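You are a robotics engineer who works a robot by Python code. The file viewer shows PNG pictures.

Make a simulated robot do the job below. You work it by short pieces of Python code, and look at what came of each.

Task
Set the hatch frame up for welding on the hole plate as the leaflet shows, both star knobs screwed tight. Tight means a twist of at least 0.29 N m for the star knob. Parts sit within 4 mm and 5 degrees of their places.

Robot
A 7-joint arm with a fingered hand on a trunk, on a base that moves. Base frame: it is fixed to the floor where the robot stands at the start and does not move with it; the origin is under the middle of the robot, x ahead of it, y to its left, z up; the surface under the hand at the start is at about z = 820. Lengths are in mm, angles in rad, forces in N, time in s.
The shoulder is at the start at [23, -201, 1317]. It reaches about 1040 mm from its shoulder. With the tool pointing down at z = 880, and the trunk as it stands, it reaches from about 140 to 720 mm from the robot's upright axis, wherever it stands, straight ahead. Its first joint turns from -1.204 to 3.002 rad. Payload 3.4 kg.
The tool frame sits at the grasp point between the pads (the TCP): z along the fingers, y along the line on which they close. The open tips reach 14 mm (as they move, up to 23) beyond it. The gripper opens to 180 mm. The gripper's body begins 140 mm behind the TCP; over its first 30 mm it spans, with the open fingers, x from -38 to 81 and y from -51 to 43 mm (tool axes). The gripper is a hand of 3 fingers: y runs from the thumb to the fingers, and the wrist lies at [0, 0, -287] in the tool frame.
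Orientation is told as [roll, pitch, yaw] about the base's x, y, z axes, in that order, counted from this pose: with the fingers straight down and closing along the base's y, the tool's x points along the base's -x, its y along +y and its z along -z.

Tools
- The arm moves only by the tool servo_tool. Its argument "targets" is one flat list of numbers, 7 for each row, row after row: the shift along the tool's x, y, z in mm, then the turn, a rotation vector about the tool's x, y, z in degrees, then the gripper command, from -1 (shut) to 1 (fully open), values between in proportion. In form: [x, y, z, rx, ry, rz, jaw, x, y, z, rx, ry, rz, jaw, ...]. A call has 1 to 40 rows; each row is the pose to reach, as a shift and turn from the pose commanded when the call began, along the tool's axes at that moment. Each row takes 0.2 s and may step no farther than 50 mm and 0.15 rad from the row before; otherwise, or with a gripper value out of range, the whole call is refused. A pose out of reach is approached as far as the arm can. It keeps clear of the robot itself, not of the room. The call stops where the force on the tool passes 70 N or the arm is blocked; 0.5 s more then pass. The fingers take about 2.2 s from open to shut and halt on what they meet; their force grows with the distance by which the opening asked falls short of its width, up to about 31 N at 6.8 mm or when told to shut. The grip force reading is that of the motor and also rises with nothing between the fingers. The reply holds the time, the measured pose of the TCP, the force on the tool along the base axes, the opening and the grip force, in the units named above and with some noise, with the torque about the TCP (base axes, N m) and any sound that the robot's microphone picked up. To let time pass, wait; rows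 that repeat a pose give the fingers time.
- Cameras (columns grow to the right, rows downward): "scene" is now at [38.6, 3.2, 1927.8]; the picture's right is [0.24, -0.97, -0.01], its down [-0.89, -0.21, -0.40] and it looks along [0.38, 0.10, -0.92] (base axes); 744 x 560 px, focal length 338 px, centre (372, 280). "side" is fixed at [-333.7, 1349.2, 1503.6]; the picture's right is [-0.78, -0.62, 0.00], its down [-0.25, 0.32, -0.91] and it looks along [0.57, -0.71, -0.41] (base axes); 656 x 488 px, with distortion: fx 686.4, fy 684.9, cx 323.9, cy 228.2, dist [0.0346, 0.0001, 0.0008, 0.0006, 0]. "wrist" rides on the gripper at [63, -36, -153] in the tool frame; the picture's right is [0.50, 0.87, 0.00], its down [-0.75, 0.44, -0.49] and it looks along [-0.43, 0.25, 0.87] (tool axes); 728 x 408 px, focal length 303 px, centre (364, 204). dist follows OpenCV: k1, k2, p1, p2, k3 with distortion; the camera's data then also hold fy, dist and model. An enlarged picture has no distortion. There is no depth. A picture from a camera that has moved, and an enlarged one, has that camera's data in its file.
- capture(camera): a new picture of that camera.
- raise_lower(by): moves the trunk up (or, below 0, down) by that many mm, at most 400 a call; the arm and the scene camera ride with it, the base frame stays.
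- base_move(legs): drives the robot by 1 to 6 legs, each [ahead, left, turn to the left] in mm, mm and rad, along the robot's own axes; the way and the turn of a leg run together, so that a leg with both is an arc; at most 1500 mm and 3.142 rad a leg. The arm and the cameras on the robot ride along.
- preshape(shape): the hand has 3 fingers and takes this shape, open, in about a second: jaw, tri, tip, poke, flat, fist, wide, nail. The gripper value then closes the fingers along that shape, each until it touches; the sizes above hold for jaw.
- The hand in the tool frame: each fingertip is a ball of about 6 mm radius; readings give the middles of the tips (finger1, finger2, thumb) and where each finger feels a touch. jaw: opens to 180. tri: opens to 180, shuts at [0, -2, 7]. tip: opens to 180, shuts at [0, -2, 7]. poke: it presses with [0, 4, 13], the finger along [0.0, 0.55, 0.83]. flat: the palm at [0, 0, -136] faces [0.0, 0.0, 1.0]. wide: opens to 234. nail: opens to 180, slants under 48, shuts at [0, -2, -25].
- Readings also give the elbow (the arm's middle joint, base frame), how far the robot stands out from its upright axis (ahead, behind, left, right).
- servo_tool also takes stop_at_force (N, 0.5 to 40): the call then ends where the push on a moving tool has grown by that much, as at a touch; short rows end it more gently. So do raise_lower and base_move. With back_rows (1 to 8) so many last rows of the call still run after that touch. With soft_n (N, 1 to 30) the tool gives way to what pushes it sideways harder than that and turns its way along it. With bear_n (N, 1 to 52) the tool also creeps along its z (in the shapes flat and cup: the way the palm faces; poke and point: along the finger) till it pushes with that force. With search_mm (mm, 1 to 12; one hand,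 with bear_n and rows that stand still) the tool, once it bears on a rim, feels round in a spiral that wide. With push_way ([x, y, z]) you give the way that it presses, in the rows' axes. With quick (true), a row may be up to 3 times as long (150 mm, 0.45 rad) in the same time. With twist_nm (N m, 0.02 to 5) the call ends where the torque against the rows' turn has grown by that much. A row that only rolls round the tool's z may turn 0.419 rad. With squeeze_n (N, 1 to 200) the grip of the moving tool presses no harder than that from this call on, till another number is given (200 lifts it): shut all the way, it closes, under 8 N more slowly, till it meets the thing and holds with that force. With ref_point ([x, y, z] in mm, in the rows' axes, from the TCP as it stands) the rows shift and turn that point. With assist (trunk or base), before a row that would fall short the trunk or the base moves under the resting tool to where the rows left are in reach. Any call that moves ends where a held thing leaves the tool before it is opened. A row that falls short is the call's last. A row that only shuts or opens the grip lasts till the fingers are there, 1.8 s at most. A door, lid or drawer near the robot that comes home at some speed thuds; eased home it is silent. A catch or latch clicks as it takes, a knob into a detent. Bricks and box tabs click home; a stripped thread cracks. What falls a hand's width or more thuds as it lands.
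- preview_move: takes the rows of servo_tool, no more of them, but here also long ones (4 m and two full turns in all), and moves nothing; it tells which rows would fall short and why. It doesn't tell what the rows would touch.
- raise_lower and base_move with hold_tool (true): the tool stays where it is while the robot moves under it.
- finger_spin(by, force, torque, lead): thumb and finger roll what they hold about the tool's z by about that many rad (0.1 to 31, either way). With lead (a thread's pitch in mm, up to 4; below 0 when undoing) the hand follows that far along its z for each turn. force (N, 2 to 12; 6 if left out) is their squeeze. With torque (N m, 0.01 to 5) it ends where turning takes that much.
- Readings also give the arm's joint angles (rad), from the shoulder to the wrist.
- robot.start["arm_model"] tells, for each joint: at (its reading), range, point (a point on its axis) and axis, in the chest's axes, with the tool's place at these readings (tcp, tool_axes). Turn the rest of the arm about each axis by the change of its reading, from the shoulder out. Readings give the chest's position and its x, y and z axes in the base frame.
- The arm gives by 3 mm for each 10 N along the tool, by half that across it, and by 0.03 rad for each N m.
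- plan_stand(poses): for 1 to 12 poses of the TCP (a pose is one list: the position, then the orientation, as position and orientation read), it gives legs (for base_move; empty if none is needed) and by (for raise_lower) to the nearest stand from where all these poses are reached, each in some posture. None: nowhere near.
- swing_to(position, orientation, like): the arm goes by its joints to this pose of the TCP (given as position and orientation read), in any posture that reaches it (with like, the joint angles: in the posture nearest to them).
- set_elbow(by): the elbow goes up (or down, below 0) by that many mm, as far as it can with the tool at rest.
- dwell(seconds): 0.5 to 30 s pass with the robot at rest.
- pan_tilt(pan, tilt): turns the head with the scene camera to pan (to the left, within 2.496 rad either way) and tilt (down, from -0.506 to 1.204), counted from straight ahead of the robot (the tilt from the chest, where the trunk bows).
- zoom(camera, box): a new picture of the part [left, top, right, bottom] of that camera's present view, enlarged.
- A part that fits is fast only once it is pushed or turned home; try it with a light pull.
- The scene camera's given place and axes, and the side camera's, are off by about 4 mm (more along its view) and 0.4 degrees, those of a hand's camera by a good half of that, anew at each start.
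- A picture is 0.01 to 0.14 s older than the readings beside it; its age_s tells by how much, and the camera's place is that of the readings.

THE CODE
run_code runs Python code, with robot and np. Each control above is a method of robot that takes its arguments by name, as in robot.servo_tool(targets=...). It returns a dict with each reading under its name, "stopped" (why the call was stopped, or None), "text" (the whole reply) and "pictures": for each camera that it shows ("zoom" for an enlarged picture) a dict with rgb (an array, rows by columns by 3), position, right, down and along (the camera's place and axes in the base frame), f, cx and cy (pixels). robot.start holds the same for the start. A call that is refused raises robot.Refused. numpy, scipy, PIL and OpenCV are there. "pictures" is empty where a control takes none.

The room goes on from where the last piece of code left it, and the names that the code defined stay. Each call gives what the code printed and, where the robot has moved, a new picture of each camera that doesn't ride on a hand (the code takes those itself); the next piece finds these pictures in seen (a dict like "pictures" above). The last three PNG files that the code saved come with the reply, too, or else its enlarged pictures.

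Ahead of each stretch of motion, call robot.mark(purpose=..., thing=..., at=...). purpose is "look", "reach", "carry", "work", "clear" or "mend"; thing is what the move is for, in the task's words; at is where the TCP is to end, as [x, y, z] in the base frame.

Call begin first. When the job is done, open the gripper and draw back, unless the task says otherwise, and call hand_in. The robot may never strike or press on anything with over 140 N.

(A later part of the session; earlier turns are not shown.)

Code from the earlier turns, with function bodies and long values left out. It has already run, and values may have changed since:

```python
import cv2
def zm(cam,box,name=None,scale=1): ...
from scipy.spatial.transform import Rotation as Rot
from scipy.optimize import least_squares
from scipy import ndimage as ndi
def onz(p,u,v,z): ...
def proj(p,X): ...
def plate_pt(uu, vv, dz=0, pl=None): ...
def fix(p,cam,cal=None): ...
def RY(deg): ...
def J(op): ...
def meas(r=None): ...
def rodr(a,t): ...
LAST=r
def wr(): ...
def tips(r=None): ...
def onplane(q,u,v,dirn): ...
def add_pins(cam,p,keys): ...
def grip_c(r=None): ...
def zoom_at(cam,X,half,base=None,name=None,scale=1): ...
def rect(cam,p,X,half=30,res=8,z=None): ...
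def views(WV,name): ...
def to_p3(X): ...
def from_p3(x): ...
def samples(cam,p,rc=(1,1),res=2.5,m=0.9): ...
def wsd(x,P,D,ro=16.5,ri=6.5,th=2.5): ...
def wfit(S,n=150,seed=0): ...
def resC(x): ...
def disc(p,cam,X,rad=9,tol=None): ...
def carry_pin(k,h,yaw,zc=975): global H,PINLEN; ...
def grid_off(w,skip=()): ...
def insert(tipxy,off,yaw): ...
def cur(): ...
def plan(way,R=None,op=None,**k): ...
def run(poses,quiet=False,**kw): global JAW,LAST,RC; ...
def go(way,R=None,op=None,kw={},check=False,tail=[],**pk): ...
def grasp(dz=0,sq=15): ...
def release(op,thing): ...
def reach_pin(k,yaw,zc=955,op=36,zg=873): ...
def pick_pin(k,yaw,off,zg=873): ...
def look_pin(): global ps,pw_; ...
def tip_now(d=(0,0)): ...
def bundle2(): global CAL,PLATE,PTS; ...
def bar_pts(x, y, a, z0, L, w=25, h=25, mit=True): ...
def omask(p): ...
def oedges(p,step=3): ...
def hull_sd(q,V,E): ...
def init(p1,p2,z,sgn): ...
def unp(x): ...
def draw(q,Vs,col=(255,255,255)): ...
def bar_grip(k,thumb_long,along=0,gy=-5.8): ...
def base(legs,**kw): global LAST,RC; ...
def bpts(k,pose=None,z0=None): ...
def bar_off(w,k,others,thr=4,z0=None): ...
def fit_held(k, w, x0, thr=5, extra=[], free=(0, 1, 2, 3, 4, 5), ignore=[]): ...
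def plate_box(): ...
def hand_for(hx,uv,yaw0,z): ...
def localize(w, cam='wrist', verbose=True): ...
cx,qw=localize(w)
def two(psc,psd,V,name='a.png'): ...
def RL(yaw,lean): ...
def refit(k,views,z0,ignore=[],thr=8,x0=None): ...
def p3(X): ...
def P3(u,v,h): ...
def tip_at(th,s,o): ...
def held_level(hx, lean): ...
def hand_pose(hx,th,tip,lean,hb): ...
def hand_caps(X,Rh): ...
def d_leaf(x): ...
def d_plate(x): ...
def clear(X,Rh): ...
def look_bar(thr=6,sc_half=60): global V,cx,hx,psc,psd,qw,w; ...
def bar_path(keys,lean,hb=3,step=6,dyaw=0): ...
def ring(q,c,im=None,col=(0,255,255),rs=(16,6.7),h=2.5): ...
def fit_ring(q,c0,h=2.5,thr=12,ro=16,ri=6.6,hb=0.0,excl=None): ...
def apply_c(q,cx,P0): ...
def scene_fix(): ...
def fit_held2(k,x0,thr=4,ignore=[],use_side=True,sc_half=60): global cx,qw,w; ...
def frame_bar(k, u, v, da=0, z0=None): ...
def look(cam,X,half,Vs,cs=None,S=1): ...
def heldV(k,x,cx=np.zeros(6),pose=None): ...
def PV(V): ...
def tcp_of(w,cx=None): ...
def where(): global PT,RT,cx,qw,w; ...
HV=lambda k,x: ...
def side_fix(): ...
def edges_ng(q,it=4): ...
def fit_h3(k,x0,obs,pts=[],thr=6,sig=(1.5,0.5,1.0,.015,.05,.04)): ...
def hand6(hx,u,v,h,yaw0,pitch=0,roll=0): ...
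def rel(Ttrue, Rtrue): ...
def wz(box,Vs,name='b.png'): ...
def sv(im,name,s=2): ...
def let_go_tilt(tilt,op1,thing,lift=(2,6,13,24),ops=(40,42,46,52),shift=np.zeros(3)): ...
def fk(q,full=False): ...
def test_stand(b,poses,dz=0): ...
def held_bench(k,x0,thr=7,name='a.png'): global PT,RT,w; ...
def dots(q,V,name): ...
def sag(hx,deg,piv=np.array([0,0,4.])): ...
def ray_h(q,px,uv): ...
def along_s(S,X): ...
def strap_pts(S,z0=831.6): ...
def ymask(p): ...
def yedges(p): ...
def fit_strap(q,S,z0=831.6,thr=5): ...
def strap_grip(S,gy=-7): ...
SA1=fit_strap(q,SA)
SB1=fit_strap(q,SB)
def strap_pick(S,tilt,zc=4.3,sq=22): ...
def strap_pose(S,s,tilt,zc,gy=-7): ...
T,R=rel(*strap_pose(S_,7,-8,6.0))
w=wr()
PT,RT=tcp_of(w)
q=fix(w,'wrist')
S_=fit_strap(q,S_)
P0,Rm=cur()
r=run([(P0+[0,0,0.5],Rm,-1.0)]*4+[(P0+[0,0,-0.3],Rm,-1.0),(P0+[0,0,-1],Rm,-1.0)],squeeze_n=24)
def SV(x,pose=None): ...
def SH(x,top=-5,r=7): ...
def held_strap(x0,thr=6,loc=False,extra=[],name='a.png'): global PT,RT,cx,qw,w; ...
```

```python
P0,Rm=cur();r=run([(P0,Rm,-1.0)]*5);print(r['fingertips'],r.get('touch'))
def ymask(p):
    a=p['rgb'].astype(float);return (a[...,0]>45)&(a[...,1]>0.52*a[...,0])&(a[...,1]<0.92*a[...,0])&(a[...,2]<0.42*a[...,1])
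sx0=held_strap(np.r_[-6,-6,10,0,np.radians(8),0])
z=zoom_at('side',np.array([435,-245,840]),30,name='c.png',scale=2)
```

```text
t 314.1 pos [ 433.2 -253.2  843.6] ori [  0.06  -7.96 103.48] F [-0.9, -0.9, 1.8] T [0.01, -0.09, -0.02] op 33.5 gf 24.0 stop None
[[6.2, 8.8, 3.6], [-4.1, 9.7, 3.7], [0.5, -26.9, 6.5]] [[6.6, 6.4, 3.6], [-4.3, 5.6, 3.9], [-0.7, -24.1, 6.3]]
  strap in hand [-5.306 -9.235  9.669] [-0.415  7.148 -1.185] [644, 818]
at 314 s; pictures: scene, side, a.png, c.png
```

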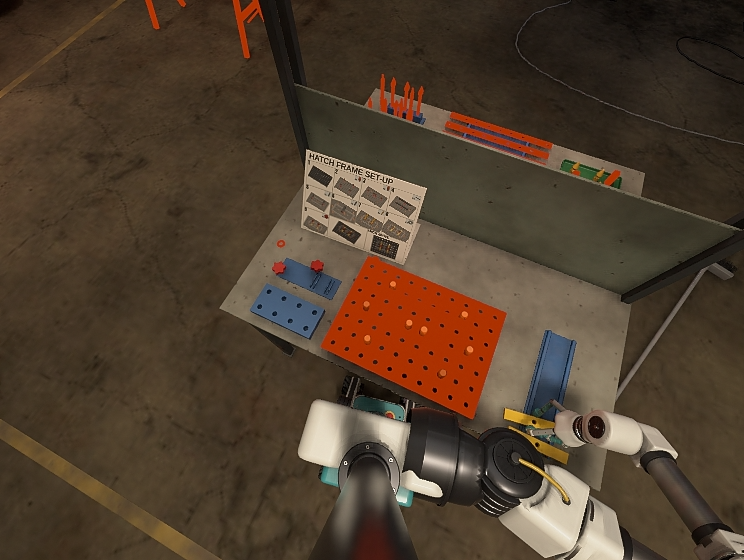

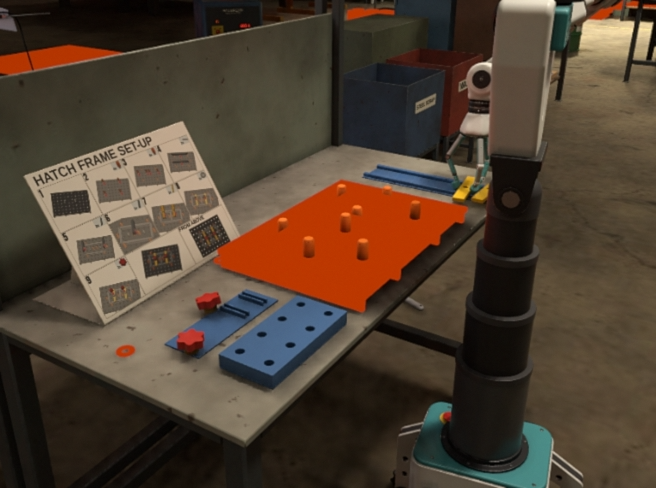

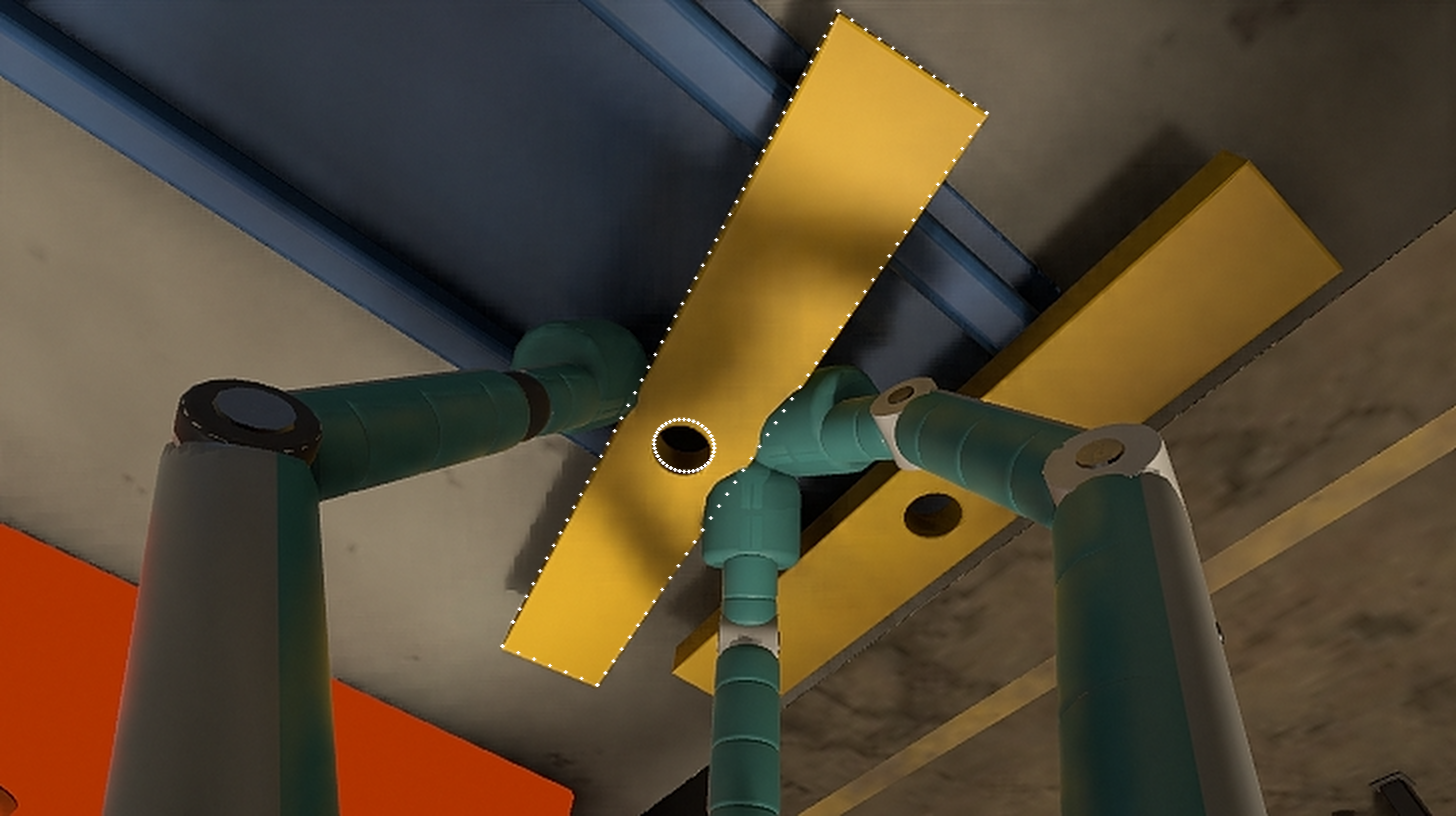

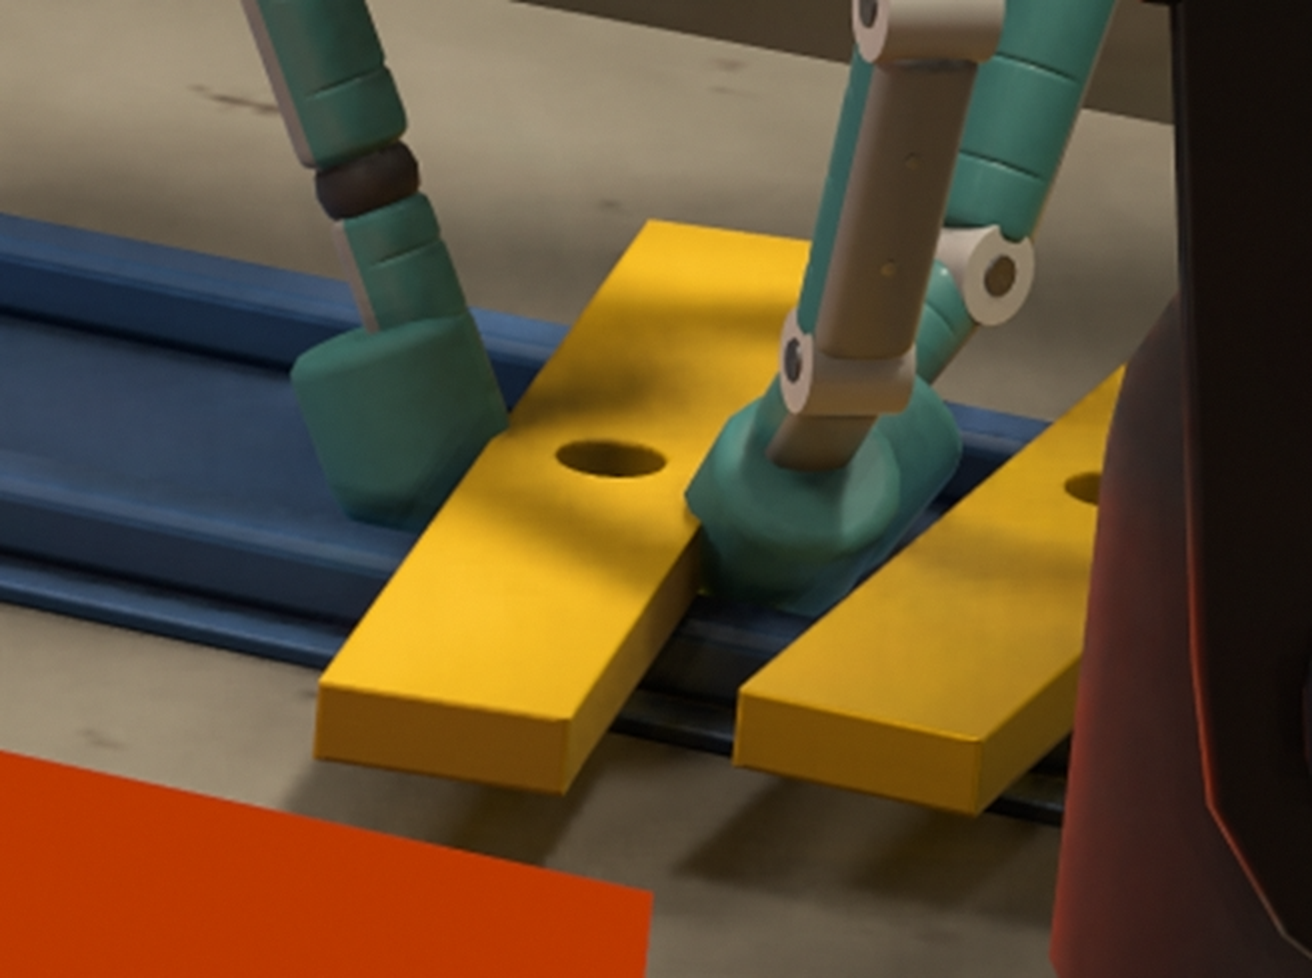

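```python
P0,Rm=cur();TA_=plate_pt(-68,5,40)
robot.mark(purpose='carry',thing='yellow strap',at=[float(v) for v in TA_])
r=go([P0+[0,0,30]],vmax=12,acc=4);print(r['fingertips'],r.get('touch'))
sx1=held_strap(sx0)
```

```text
t 315.7 pos [ 434.4 -253.9  872.2] ori [  0.11  -7.96 103.48] F [0.0, 0.0, -4.0] T [-0.03, 0.03, -0.01] op 34.2 gf 24.2 stop None
[[7.2, 6.0, 3.1], [-5.0, 6.8, 3.8], [-0.5, -30.6, 5.8]] [[6.1, 3.0, 4.3], [-5.5, 3.1, 6.1], [0.2, -27.3, 6.0]]
  strap in hand [ -5.3   -12.085  10.648] [-1.701  7.894 -0.865] [671, 822]
at 316 s; pictures: scene, side, a.png
```

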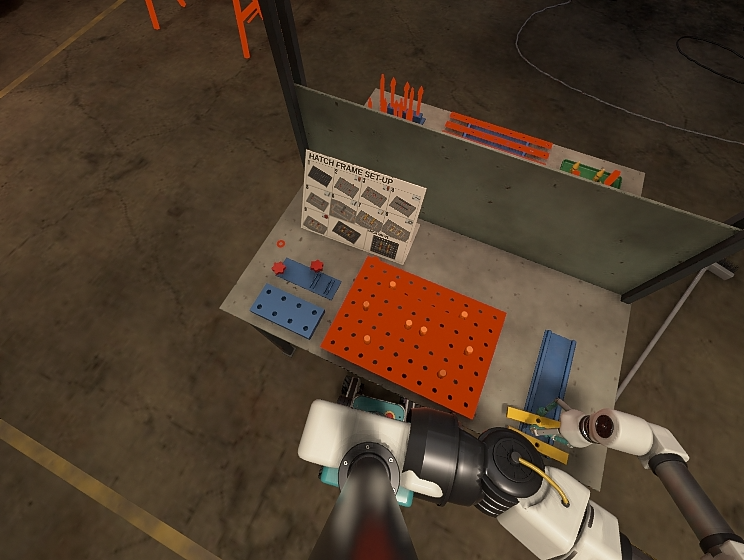

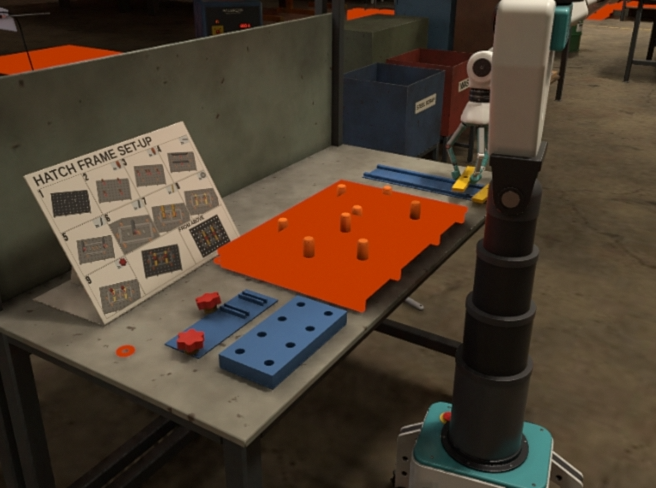

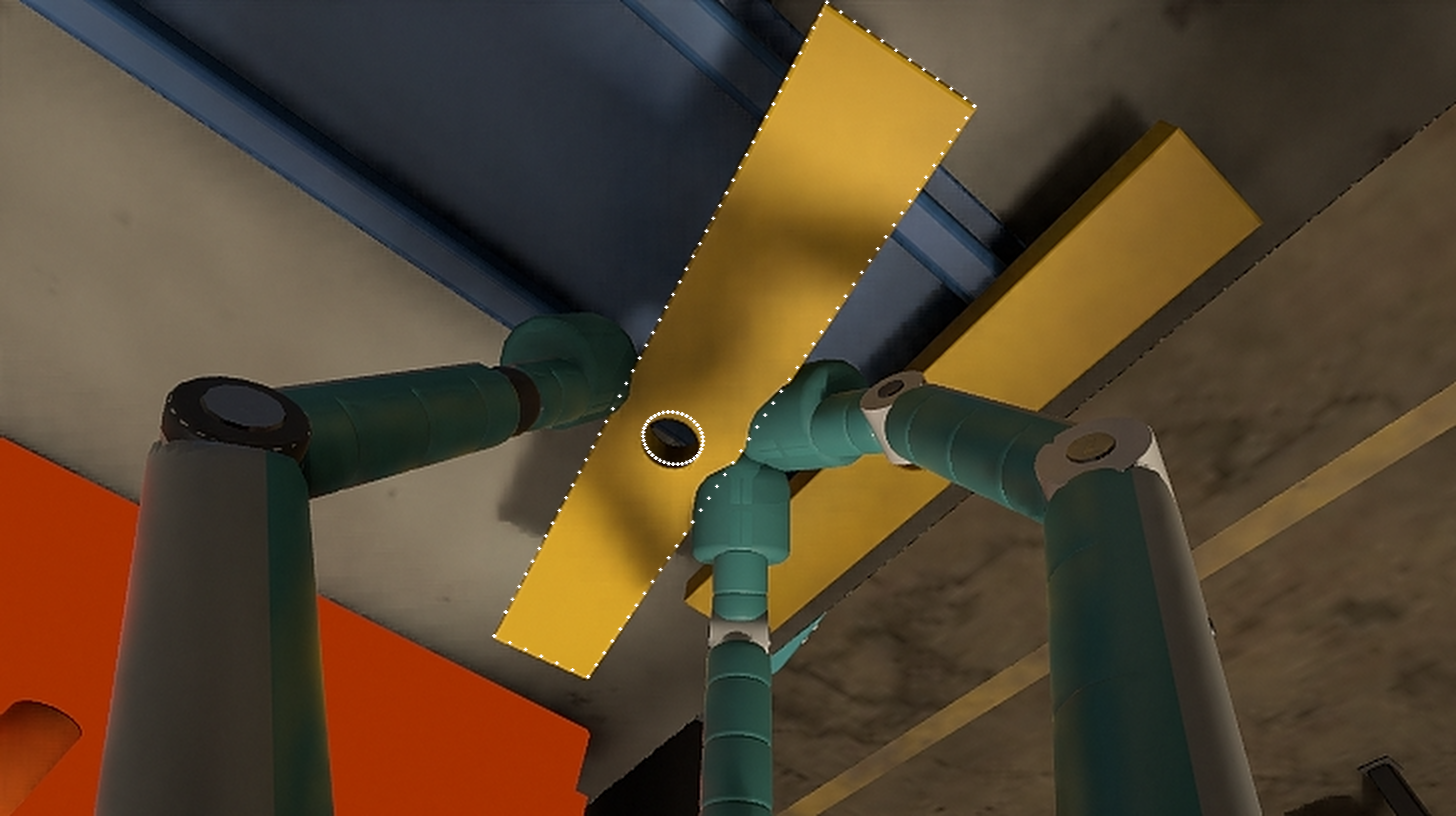

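```python
ax=np.array([np.cos(S_[2]),np.sin(S_[2]),0]);tx=np.array([-ax[1],ax[0],0])
Cn=PT+RT@sx1[:3];Ct=np.r_[SA1[:2],0]+28*ax+8*tx;P0,Rm=cur();D=Ct-Cn;D[2]=0;print(D)
T=P0+D;T[2]=841.5
robot.mark(purpose='mend',thing='yellow strap',at=[float(v) for v in T])
r=go([[T[0],T[1],P0[2]-10],T],kw=dict(stop_at_force=5),vmax=5,acc=2,rad=14);print(r['fingertips'],r.get('touch'))
P0,Rm=cur();r=run([(P0,Rm,J(56))]);print(r['fingertips'],r.get('touch'))
w=wr();PT,RT=tcp_of(w);q=fix(w,'wrist');S_=fit_strap(q,np.r_[Ct[:2],S_[2]+0.015]);print([np.r_[along_s(S_,PT+RT@f_),(PT+RT@f_)[2]].round(1) for f_ in LAST['fingertips']])
dots(q,[strap_pts(S_)],'a.png')
```

```text
[  9.55  -26.348   0.   ]
t 318.4 pos [ 445.  -279.2  844.4] ori [  0.    -7.96 103.48] F [-1.0, 0.7, 0.8] T [0.03, -0.04, -0.01] op 33.8 gf 23.8 stop None
[[6.8, 6.7, 3.6], [-5.0, 6.8, 3.8], [0.0, -29.5, 6.1]] [[6.8, 2.4, 3.8], [-4.5, 3.8, 5.2], [0.0, -27.3, 6.2]]
t 320.1 pos [ 445.2 -272.8  844.8] ori [  0.11  -8.31 103.53] F [1.3, 12.1, 1.4] T [0.05, 0.02, -0.06] op 52.6 gf 0.1 stop None
[[18.4, 12.8, 4.6], [-30.0, 17.2, 7.6], [0.0, -34.8, 7.0]] [[30.0, 15.0, 6.3], None, None]
  strap [ 454.  -270.7] -75.23 753 0.61
[array([ 18.1, -23. , 836.3]), array([-30.3, -26.4, 840.4]), array([  0.6,  24.9, 836.5])]
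at 320 s; pictures: scene, side, a.png
```

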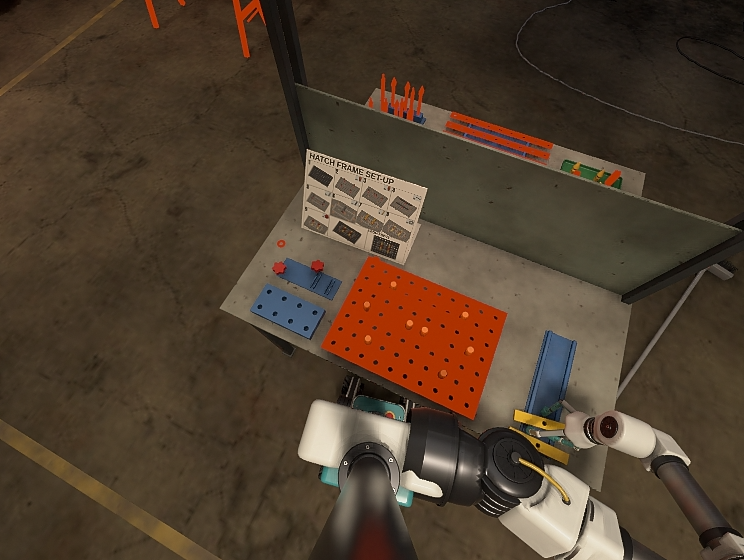

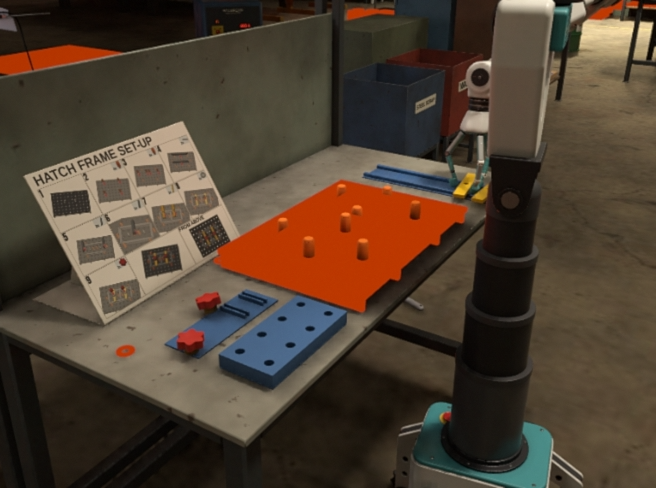

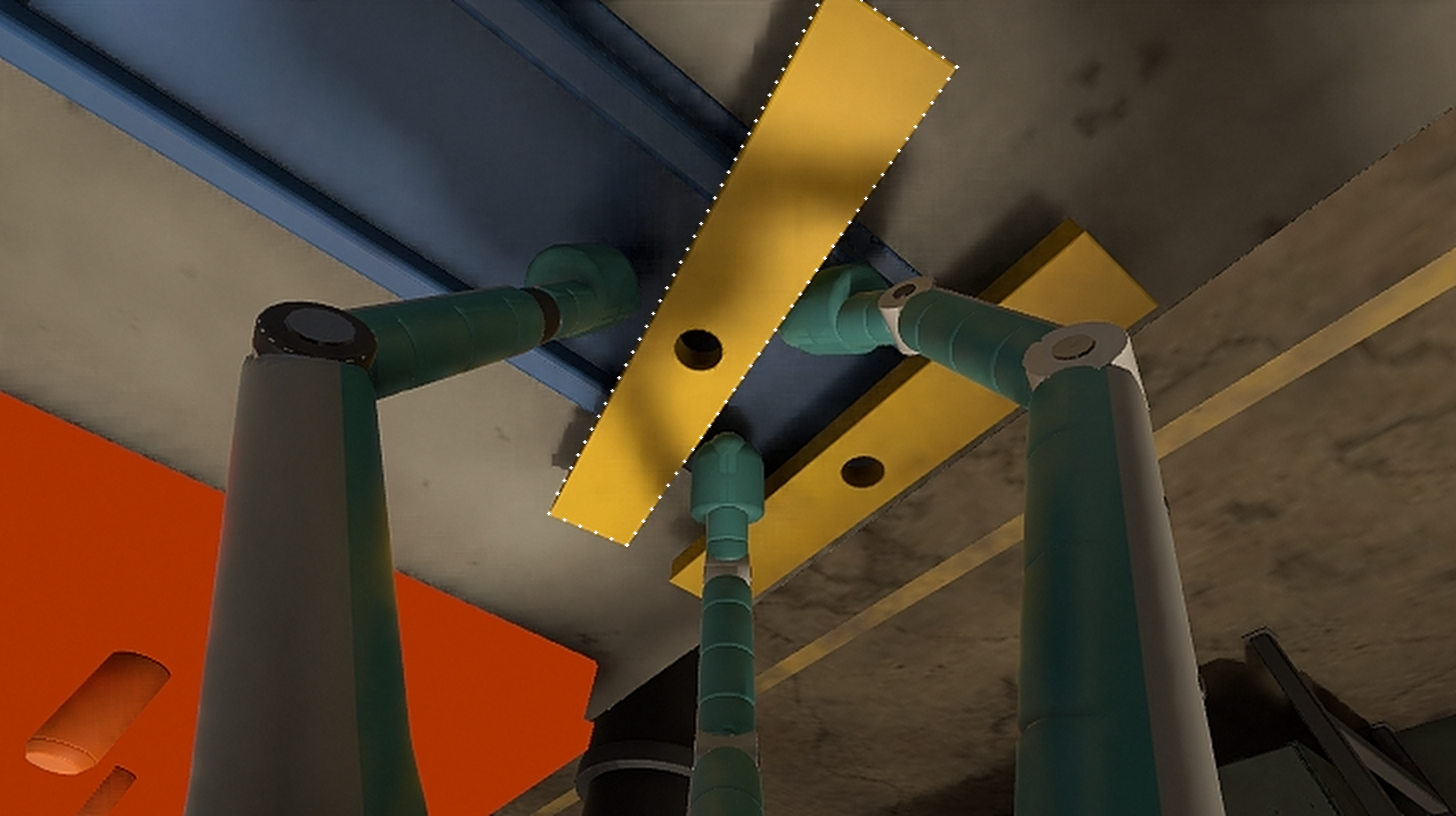

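```python
def yedges(p,sub=True):
    a=p['rgb'].astype(float);Y=ndi.gaussian_filter((0.6*a[...,0]+0.4*a[...,1]-a[...,2])/(a.sum(2)/3+25),0.6)
    m=ymask(p);cs_,_=cv2.findContours(ndi.binary_opening(m).astype(np.uint8),cv2.RETR_EXTERNAL,cv2.CHAIN_APPROX_NONE)
    E=np.vstack([c[:,0] for c in cs_ if len(c)>40]).astype(float);h,w_=m.shape
    gr=ndi.binary_dilation((a[...,1]>a[...,0]+8)&(a[...,1]>a[...,2]-5),iterations=4)
    E=E[(E[:,0]>4)&(E[:,0]<w_-5)&(E[:,1]>4)&(E[:,1]<h-5)];E=E[~gr[E[:,1].astype(int),E[:,0].astype(int)]]
    ms=ndi.gaussian_filter(m.astype(float),2);gy,gx=np.gradient(ms);n=-np.c_[gx[E[:,1].astype(int),E[:,0].astype(int)],gy[E[:,1].astype(int),E[:,0].astype(int)]];n/=np.linalg.norm(n,axis=1)[:,None]+1e-9
    Yc=0.6*a[...,0]+0.4*a[...,1]-a[...,2] if sub is True else sub
    ts=np.linspace(-2.5,3.5,25);S=np.array([ndi.map_coordinates(Yc,[E[:,1]+t*n[:,1],E[:,0]+t*n[:,0]],order=1) for t in ts]).T
    lo=S[:,-3:].mean(1);hi=S[:,:3].mean(1);fr=np.clip((S-lo[:,None])/(hi-lo+1e-6)[:,None],0,1);t=ts[0]+fr.mean(1)*(ts[-1]-ts[0])
    ok=np.abs(hi-lo)>15;return (E+t[:,None]*n+0.5)[ok]
cams=[fix(zm('wrist',b),'wrist') for b in ([380,0,500,68],[250,215,370,283],[290,90,440,175],[280,140,430,225])]
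qs=fix(zoom_at('side',np.r_[S_[:2],840],30),'side')
def box(x): return bar_pts(x[0],x[1],x[2]+np.pi/2,x[3]-x[6],x[4],x[5],x[6],False)
for obs in ([(c,yedges(c)) for c in cams],[(qs,yedges(qs))],[(c,yedges(c)) for c in cams+[qs]]):
    x=np.r_[S_,841.6,175,30,10]
    for t in (12,8,4,2.5):
        sel=[E[np.abs(hull_sd(c,box(x),E))<t] for c,E in obs]
        s=least_squares(lambda x:np.r_[np.concatenate([hull_sd(c,box(x),E) for (c,_),E in zip(obs,sel)]),(x[3:]-[841.6,175,30,10])/[3,2,1,1]],x,loss='cauchy',f_scale=t/3,x_scale=[1,1,.01,1,1,1,1]);x=s.x
    print(x.round(2),[len(e) for e in sel],np.abs(s.fun).mean().round(2))
print(PT,LAST['position']);dots(cams[0],box(x),'a.png');dots(qs,box(x),'c.png');dots(cams[1],box(x),'b.png')
```

```text
[ 453.92 -270.65   -1.31  841.92  175.14   29.97    2.58] [830, 853, 733, 720] 0.18
[ 455.68 -272.58   -1.31  841.25  174.35   29.99    9.97] [531] 0.22
[ 454.37 -272.1    -1.31  844.46  172.05   28.68   13.3 ] [830, 793, 733, 720, 382] 0.23
[ 444.695 -274.086  843.523] [445.2, -272.8, 844.8]
at 320 s; pictures: a.png, c.png, b.png
```

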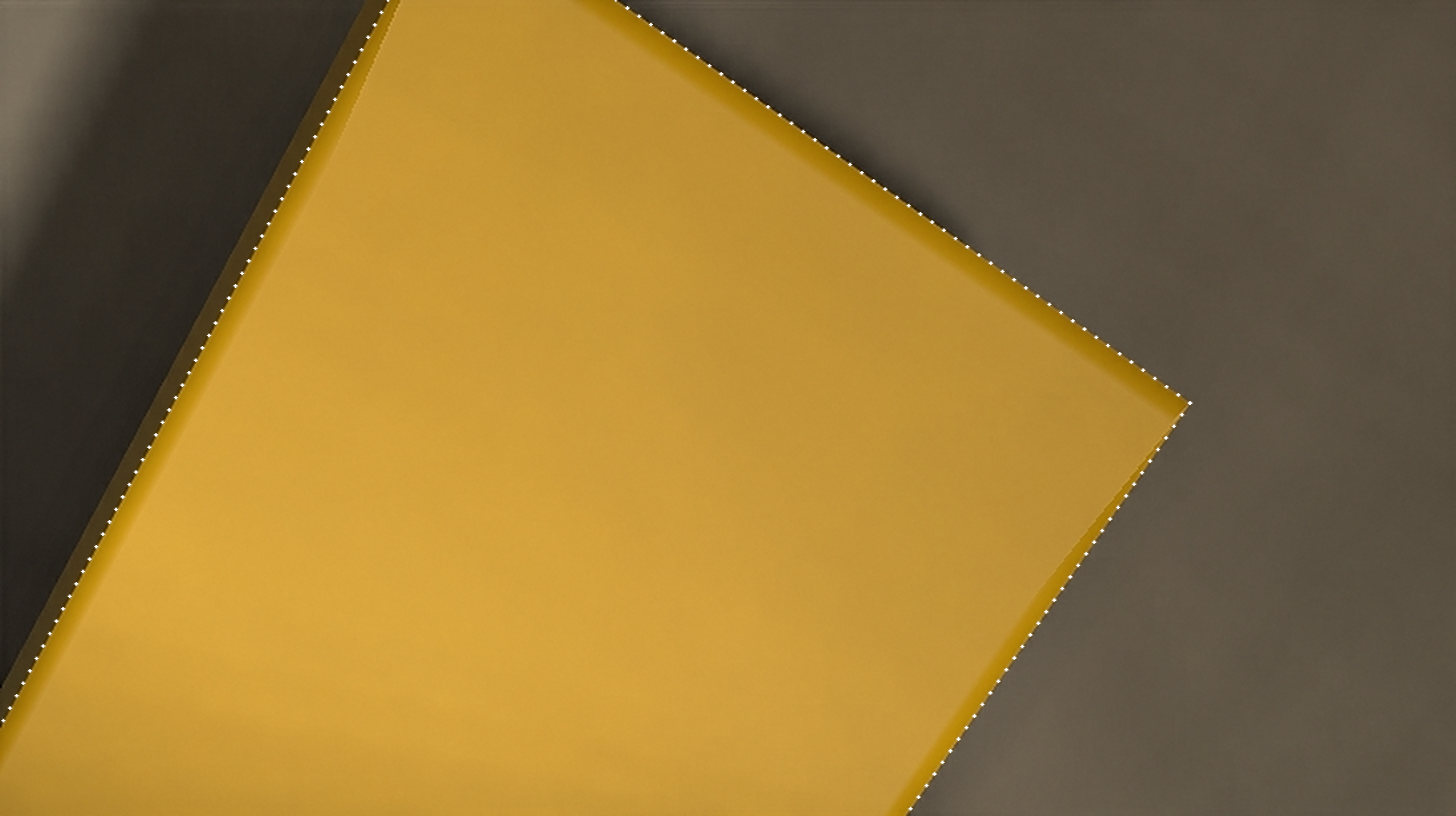

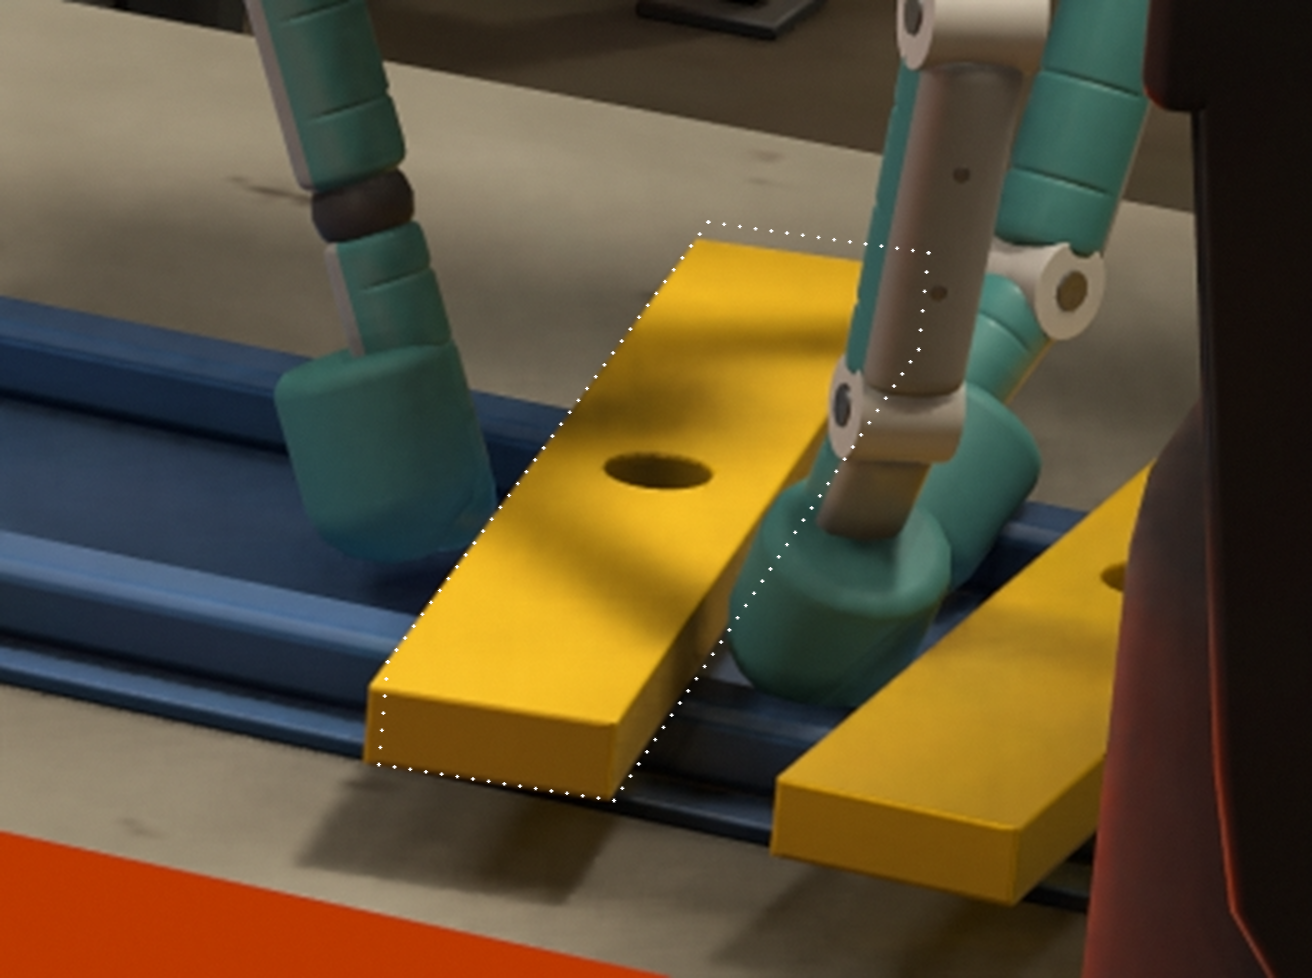

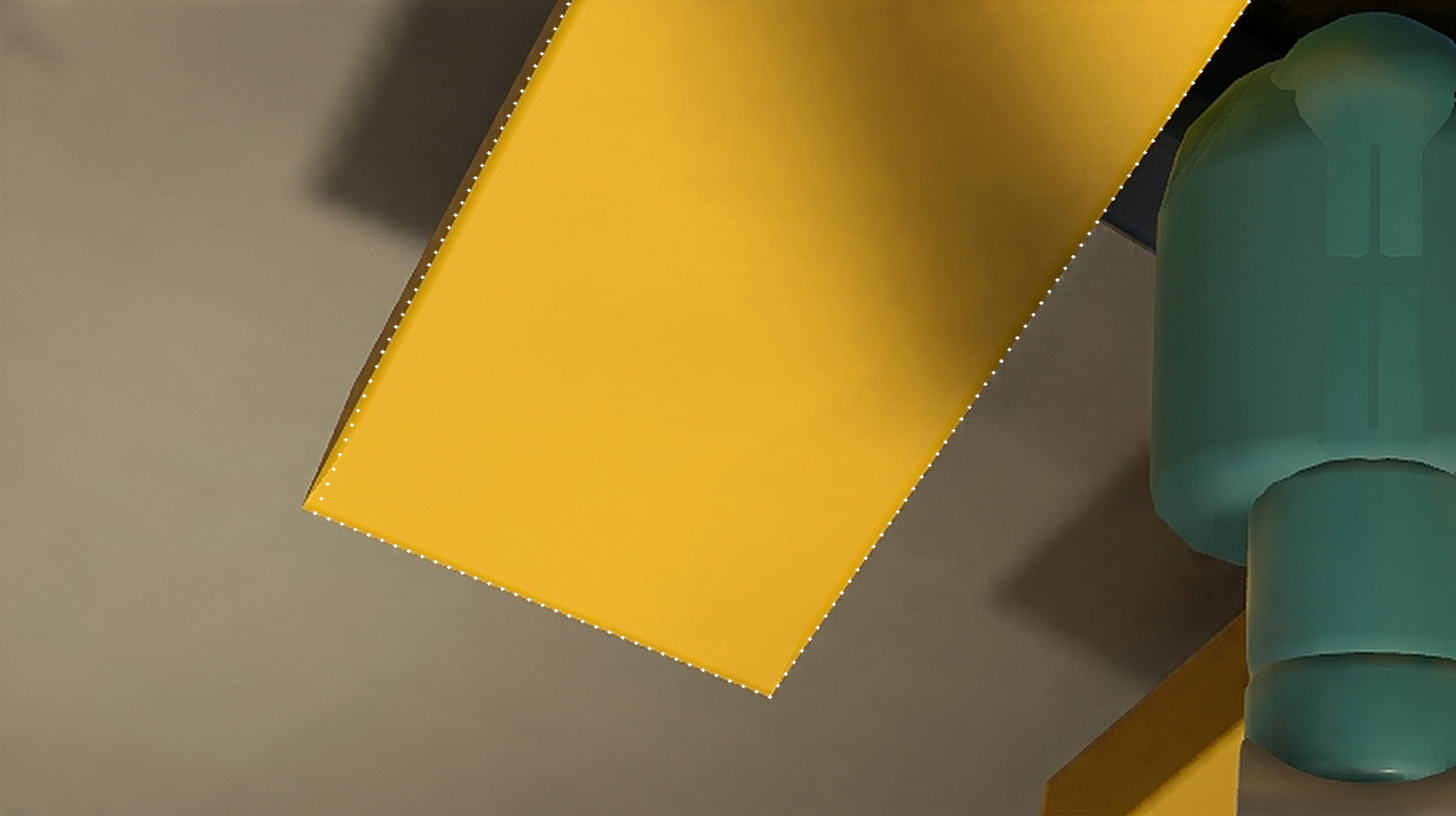

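```python
P0,Rm=cur();ax=np.array([np.cos(S_[2]),np.sin(S_[2]),0]);tx=np.array([-ax[1],ax[0],0])
Rn=RY(np.degrees(S_[2])+180);g=np.array([0,0,6.8]);Gp=P0+Rm@g;rv=Rot.from_matrix(Rm.T@Rn).as_rotvec();poses=[]
for f_,dz,jw in ((.5,0.3,J(47)),(1,0.5,J(45)),(1,0.5,J(45)),(1,0,-1),(1,-0.8,-1),(1,-1.6,-1),(1,-2.2,-1),(1,-2.6,-1),(1,-2.6,-1),(1,-2.6,-1),(1,-2.6,-1)):
    R=Rm@Rot.from_rotvec(rv*f_).as_matrix();poses.append((Gp+f_*(-7.0*ax+2.7*tx)+[0,0,dz]-R@g,R,jw))
robot.mark(purpose='mend',thing='yellow strap',at=[float(v) for v in poses[-1][0]])
r=run(poses,squeeze_n=24);print(r['fingertips'],r.get('touch'))
def SVt(x):
    V=SV(x);return V[:4]   # top face only
def held_strap(x0,thr=6,loc=False,name='a.png'):
    global w,PT,RT,cx,qw
    if loc: where()
    else: w=wr();PT,RT=tcp_of(w);cx=np.zeros(6)
    P0=meas()[0];q=apply_c(fix(w,'wrist'),cx,P0);c=proj(q,SVt(x0));lo=np.maximum(c.min(0)-15,0);hi=c.max(0)+15;m=(lo+hi)/2
    cams=[apply_c(fix(zm('wrist',b),'wrist'),cx,P0) for b in ([lo[0],lo[1],hi[0],m[1]],[lo[0],m[1],hi[0],hi[1]])]
    obs=[(q_,yedges(q_)) for q_ in cams];xi=np.array(x0[:6],float);x=xi.copy();rob=lambda e,f:np.sign(e)*f*np.sqrt(np.log1p((e/f)**2))
    for t in (thr*4,thr*2,thr,thr/2,1.5):
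        sel=[E[np.abs(hull_sd(q_,SVt(x),E))<t] for q_,E in obs]
        f=lambda x:np.concatenate([rob(hull_sd(q_,SVt(x),E),t/3)*np.sqrt(100/max(100,len(E))) for (q_,_),E in zip(obs,sel)]+[(x-xi)/[4,4,3,.05,.1,.1]])
        s=least_squares(f,x,x_scale=[1,1,1,.01,.01,.01]);x=s.x
    print('  strap in hand',x[:3],np.degrees(x[3:]),[len(e) for e in sel],np.abs(s.fun).mean().round(3))
    zq=apply_c(fix(zm('wrist',[204,0,524,330]),'wrist'),cx,P0);dots(zq,[SVt(x),SH(x)],name);return x
sx0=held_strap(np.r_[0,-9,3.6,0,0,0])
```

```text
t 323.3 pos [ 444.8 -270.1  839. ] ori [  0.17  -0.11 104.62] F [-1.0, -0.6, 0.6] T [0.01, 0.02, -0.02] op 35.8 gf 0.0 stop None
[[11.8, 9.1, 8.3], [-23.4, 13.8, 6.1], [0.1, -30.2, 7.3]] [[11.9, 4.9, 5.3], None, [0.2, -25.1, 4.9]]
  strap in hand [  0.15  -10.693   1.865] [-1.699  0.484 -1.208] [860, 677] 0.093
at 323 s; pictures: scene, side, a.png
```

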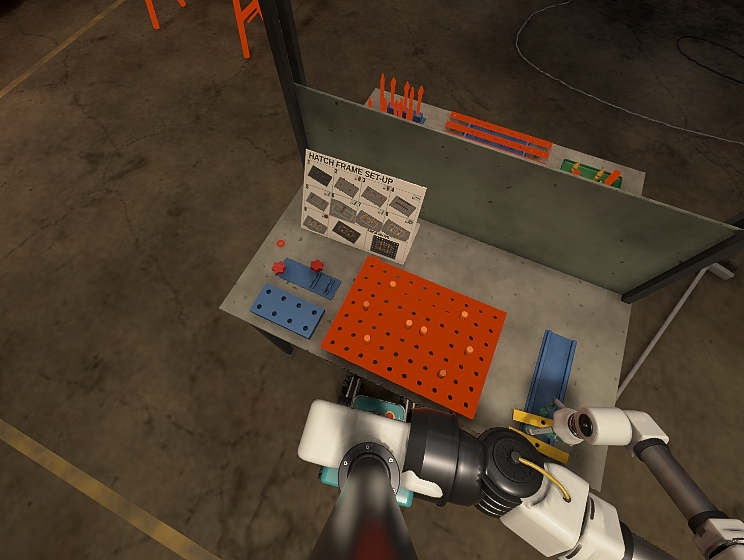

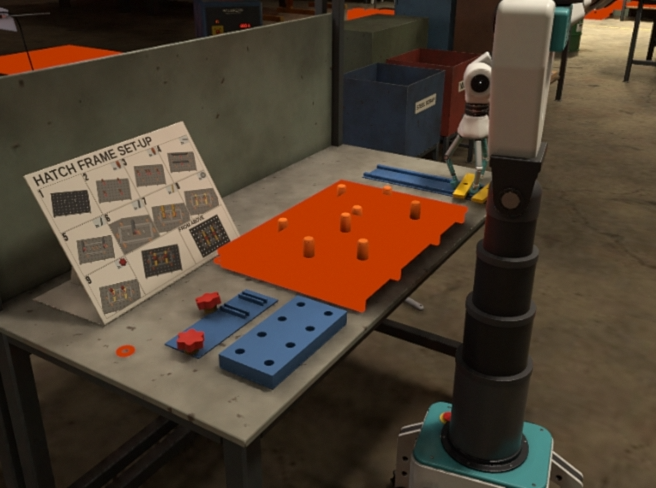

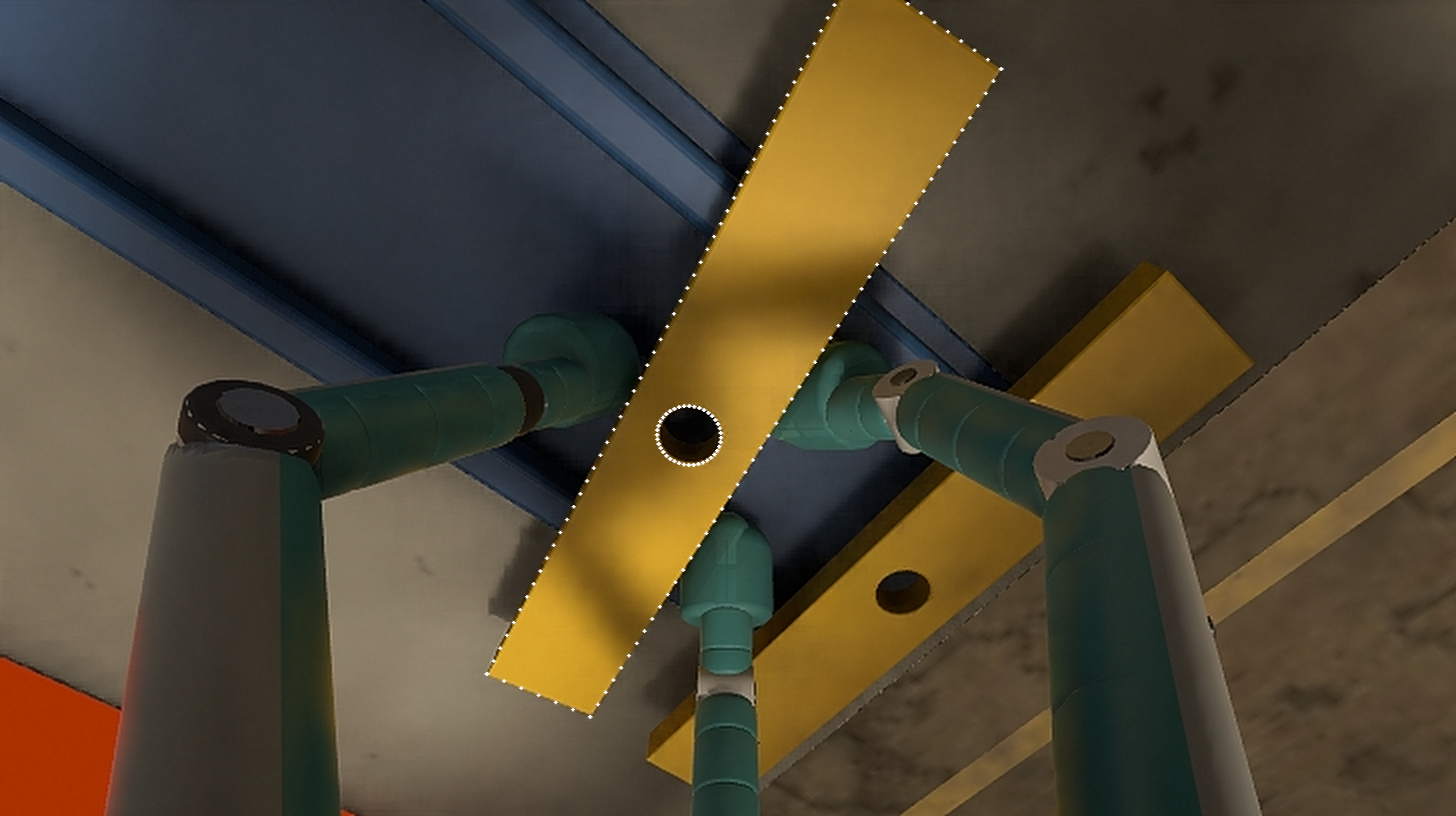

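```python
P0,Rm=cur();r=run([(P0+[0,0,1.2],Rm,-1.0)]+[(P0+[0,0,1.8],Rm,-1.0)]*5);print(r['fingertips'],r.get('touch'))
sx0=held_strap(sx0+[0,0,1.5,0,0,0])
```

```text
t 326.0 pos [ 445.1 -270.7  841.4] ori [  0.17  -0.11 104.74] F [-0.2, 1.5, 0.3] T [-0.05, 0.07, 0.02] op 9.7 gf 16.6 stop None
[[-4.5, 0.7, 6.2], [-11.0, -2.8, 3.8], [0.2, -6.4, 2.9]] [None, None, [-1.6, -23.7, -28.7]]
  strap in hand [-0.435 -9.647  5.531] [-0.73  -8.29   1.221] [8, 11] 0.54
at 326 s; pictures: scene, side, a.png
```

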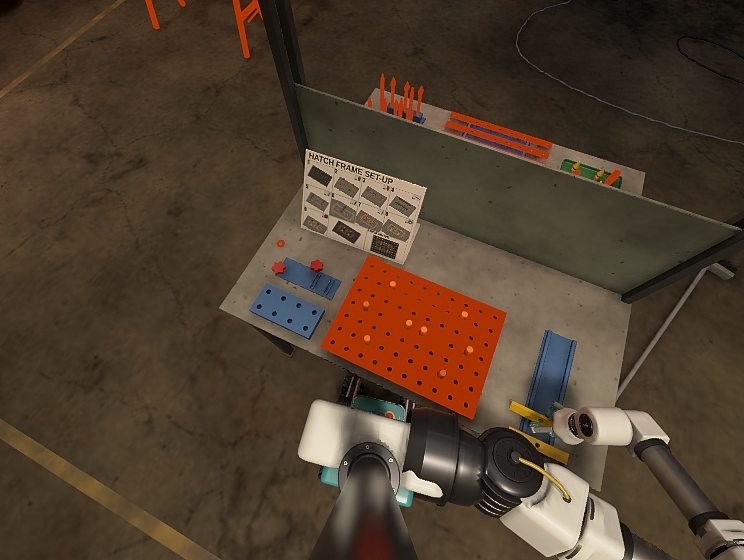

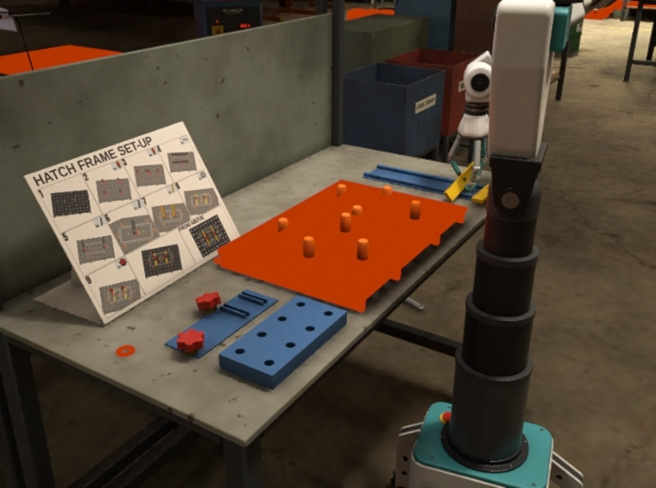

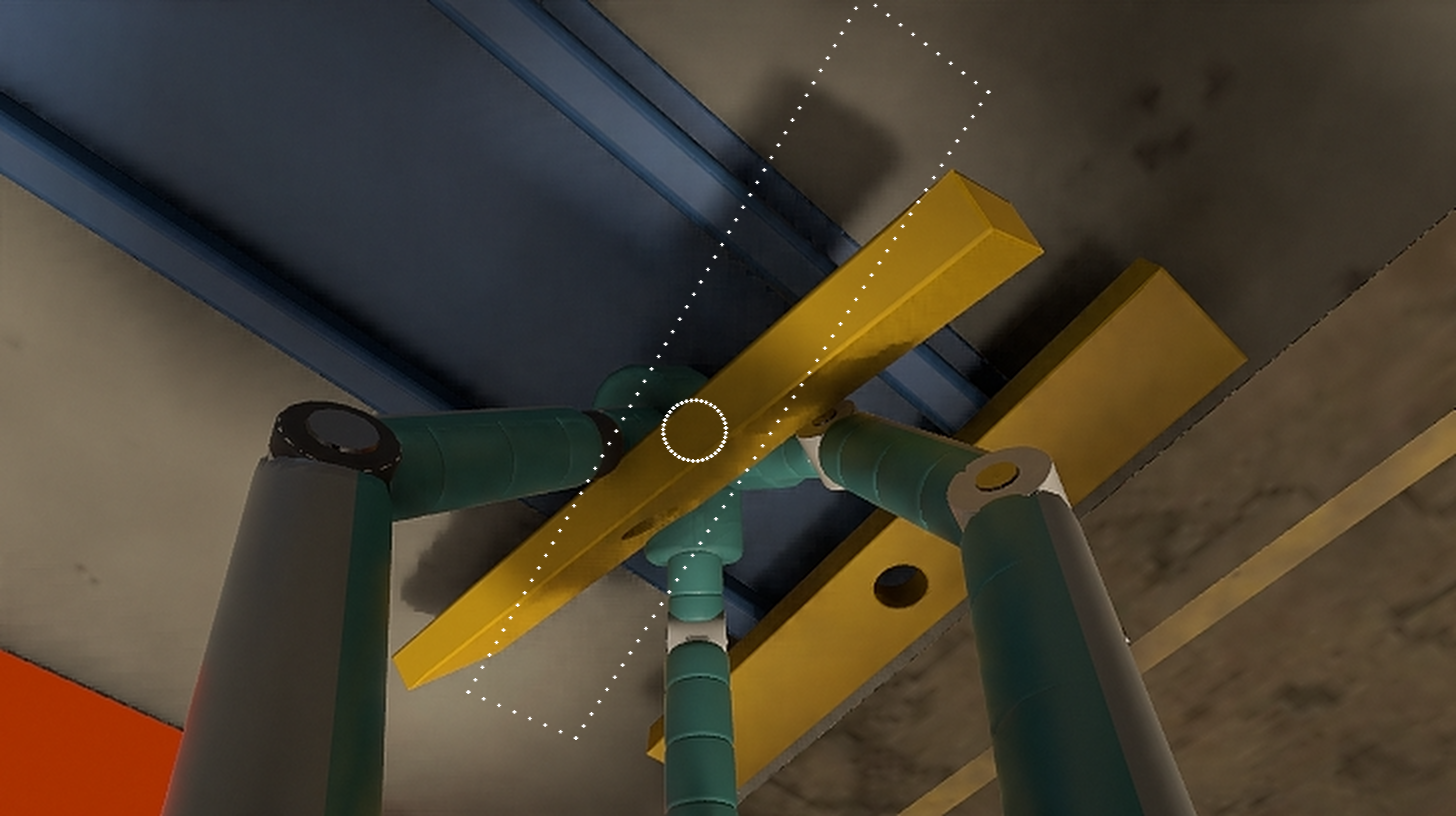

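```python
qs=fix(zoom_at('side',np.r_[S_[:2],855],35),'side');sv(qs['rgb'],'c.png')
qc=fix(zoom_at('scene',np.r_[S_[:2],855],45),'scene');sv(qc['rgb'],'a.png')
zq=fix(zm('wrist',[270,50,520,300]),'wrist');sv(zq['rgb'],'b.png');print(LAST['text'])
```

```text
t: 326.0
position: [445.1, -270.7, 841.4]
orientation: [0.003, -0.002, 1.828]
contact_force: [-0.2, 1.5, 0.3]
mean force: [-0.01, 0.11, 0.15]
wrist_torque: [-0.05, 0.07, 0.02]
opening: 9.7
gripper_force: 16.6
shape: jaw
fingertips: [[-4.5, 0.7, 6.2], [-11.0, -2.8, 3.8], [0.2, -6.4, 2.9]]
touch: [-, -, [-1.6, -23.7, -28.7]]
joint angles: [1.166, 1.977, -1.902, 2.122, -1.847, 0.888, 0.26]
elbow: [225.6, -423.2, 1364.1]
joints allow a turn about the tool's z of: [2.793, -3.316]
trunk travel left (down, up): [-432.0, 110.0]
robot x, y, heading: [146.8, 146.8, 0.3]
stands out: [284.0, 274.0, 268.0, 641.0]
chest position: [153.7, 136.4, 1323.8]
chest axes: [[0.9554, 0.2953, -0.008], [-0.2953, 0.9554, 0.0065], [0.0095, -0.0039, 0.9999]]
head pan, tilt: [0.239, 1.162]
at 326 s; pictures: c.png, a.png, b.png
```

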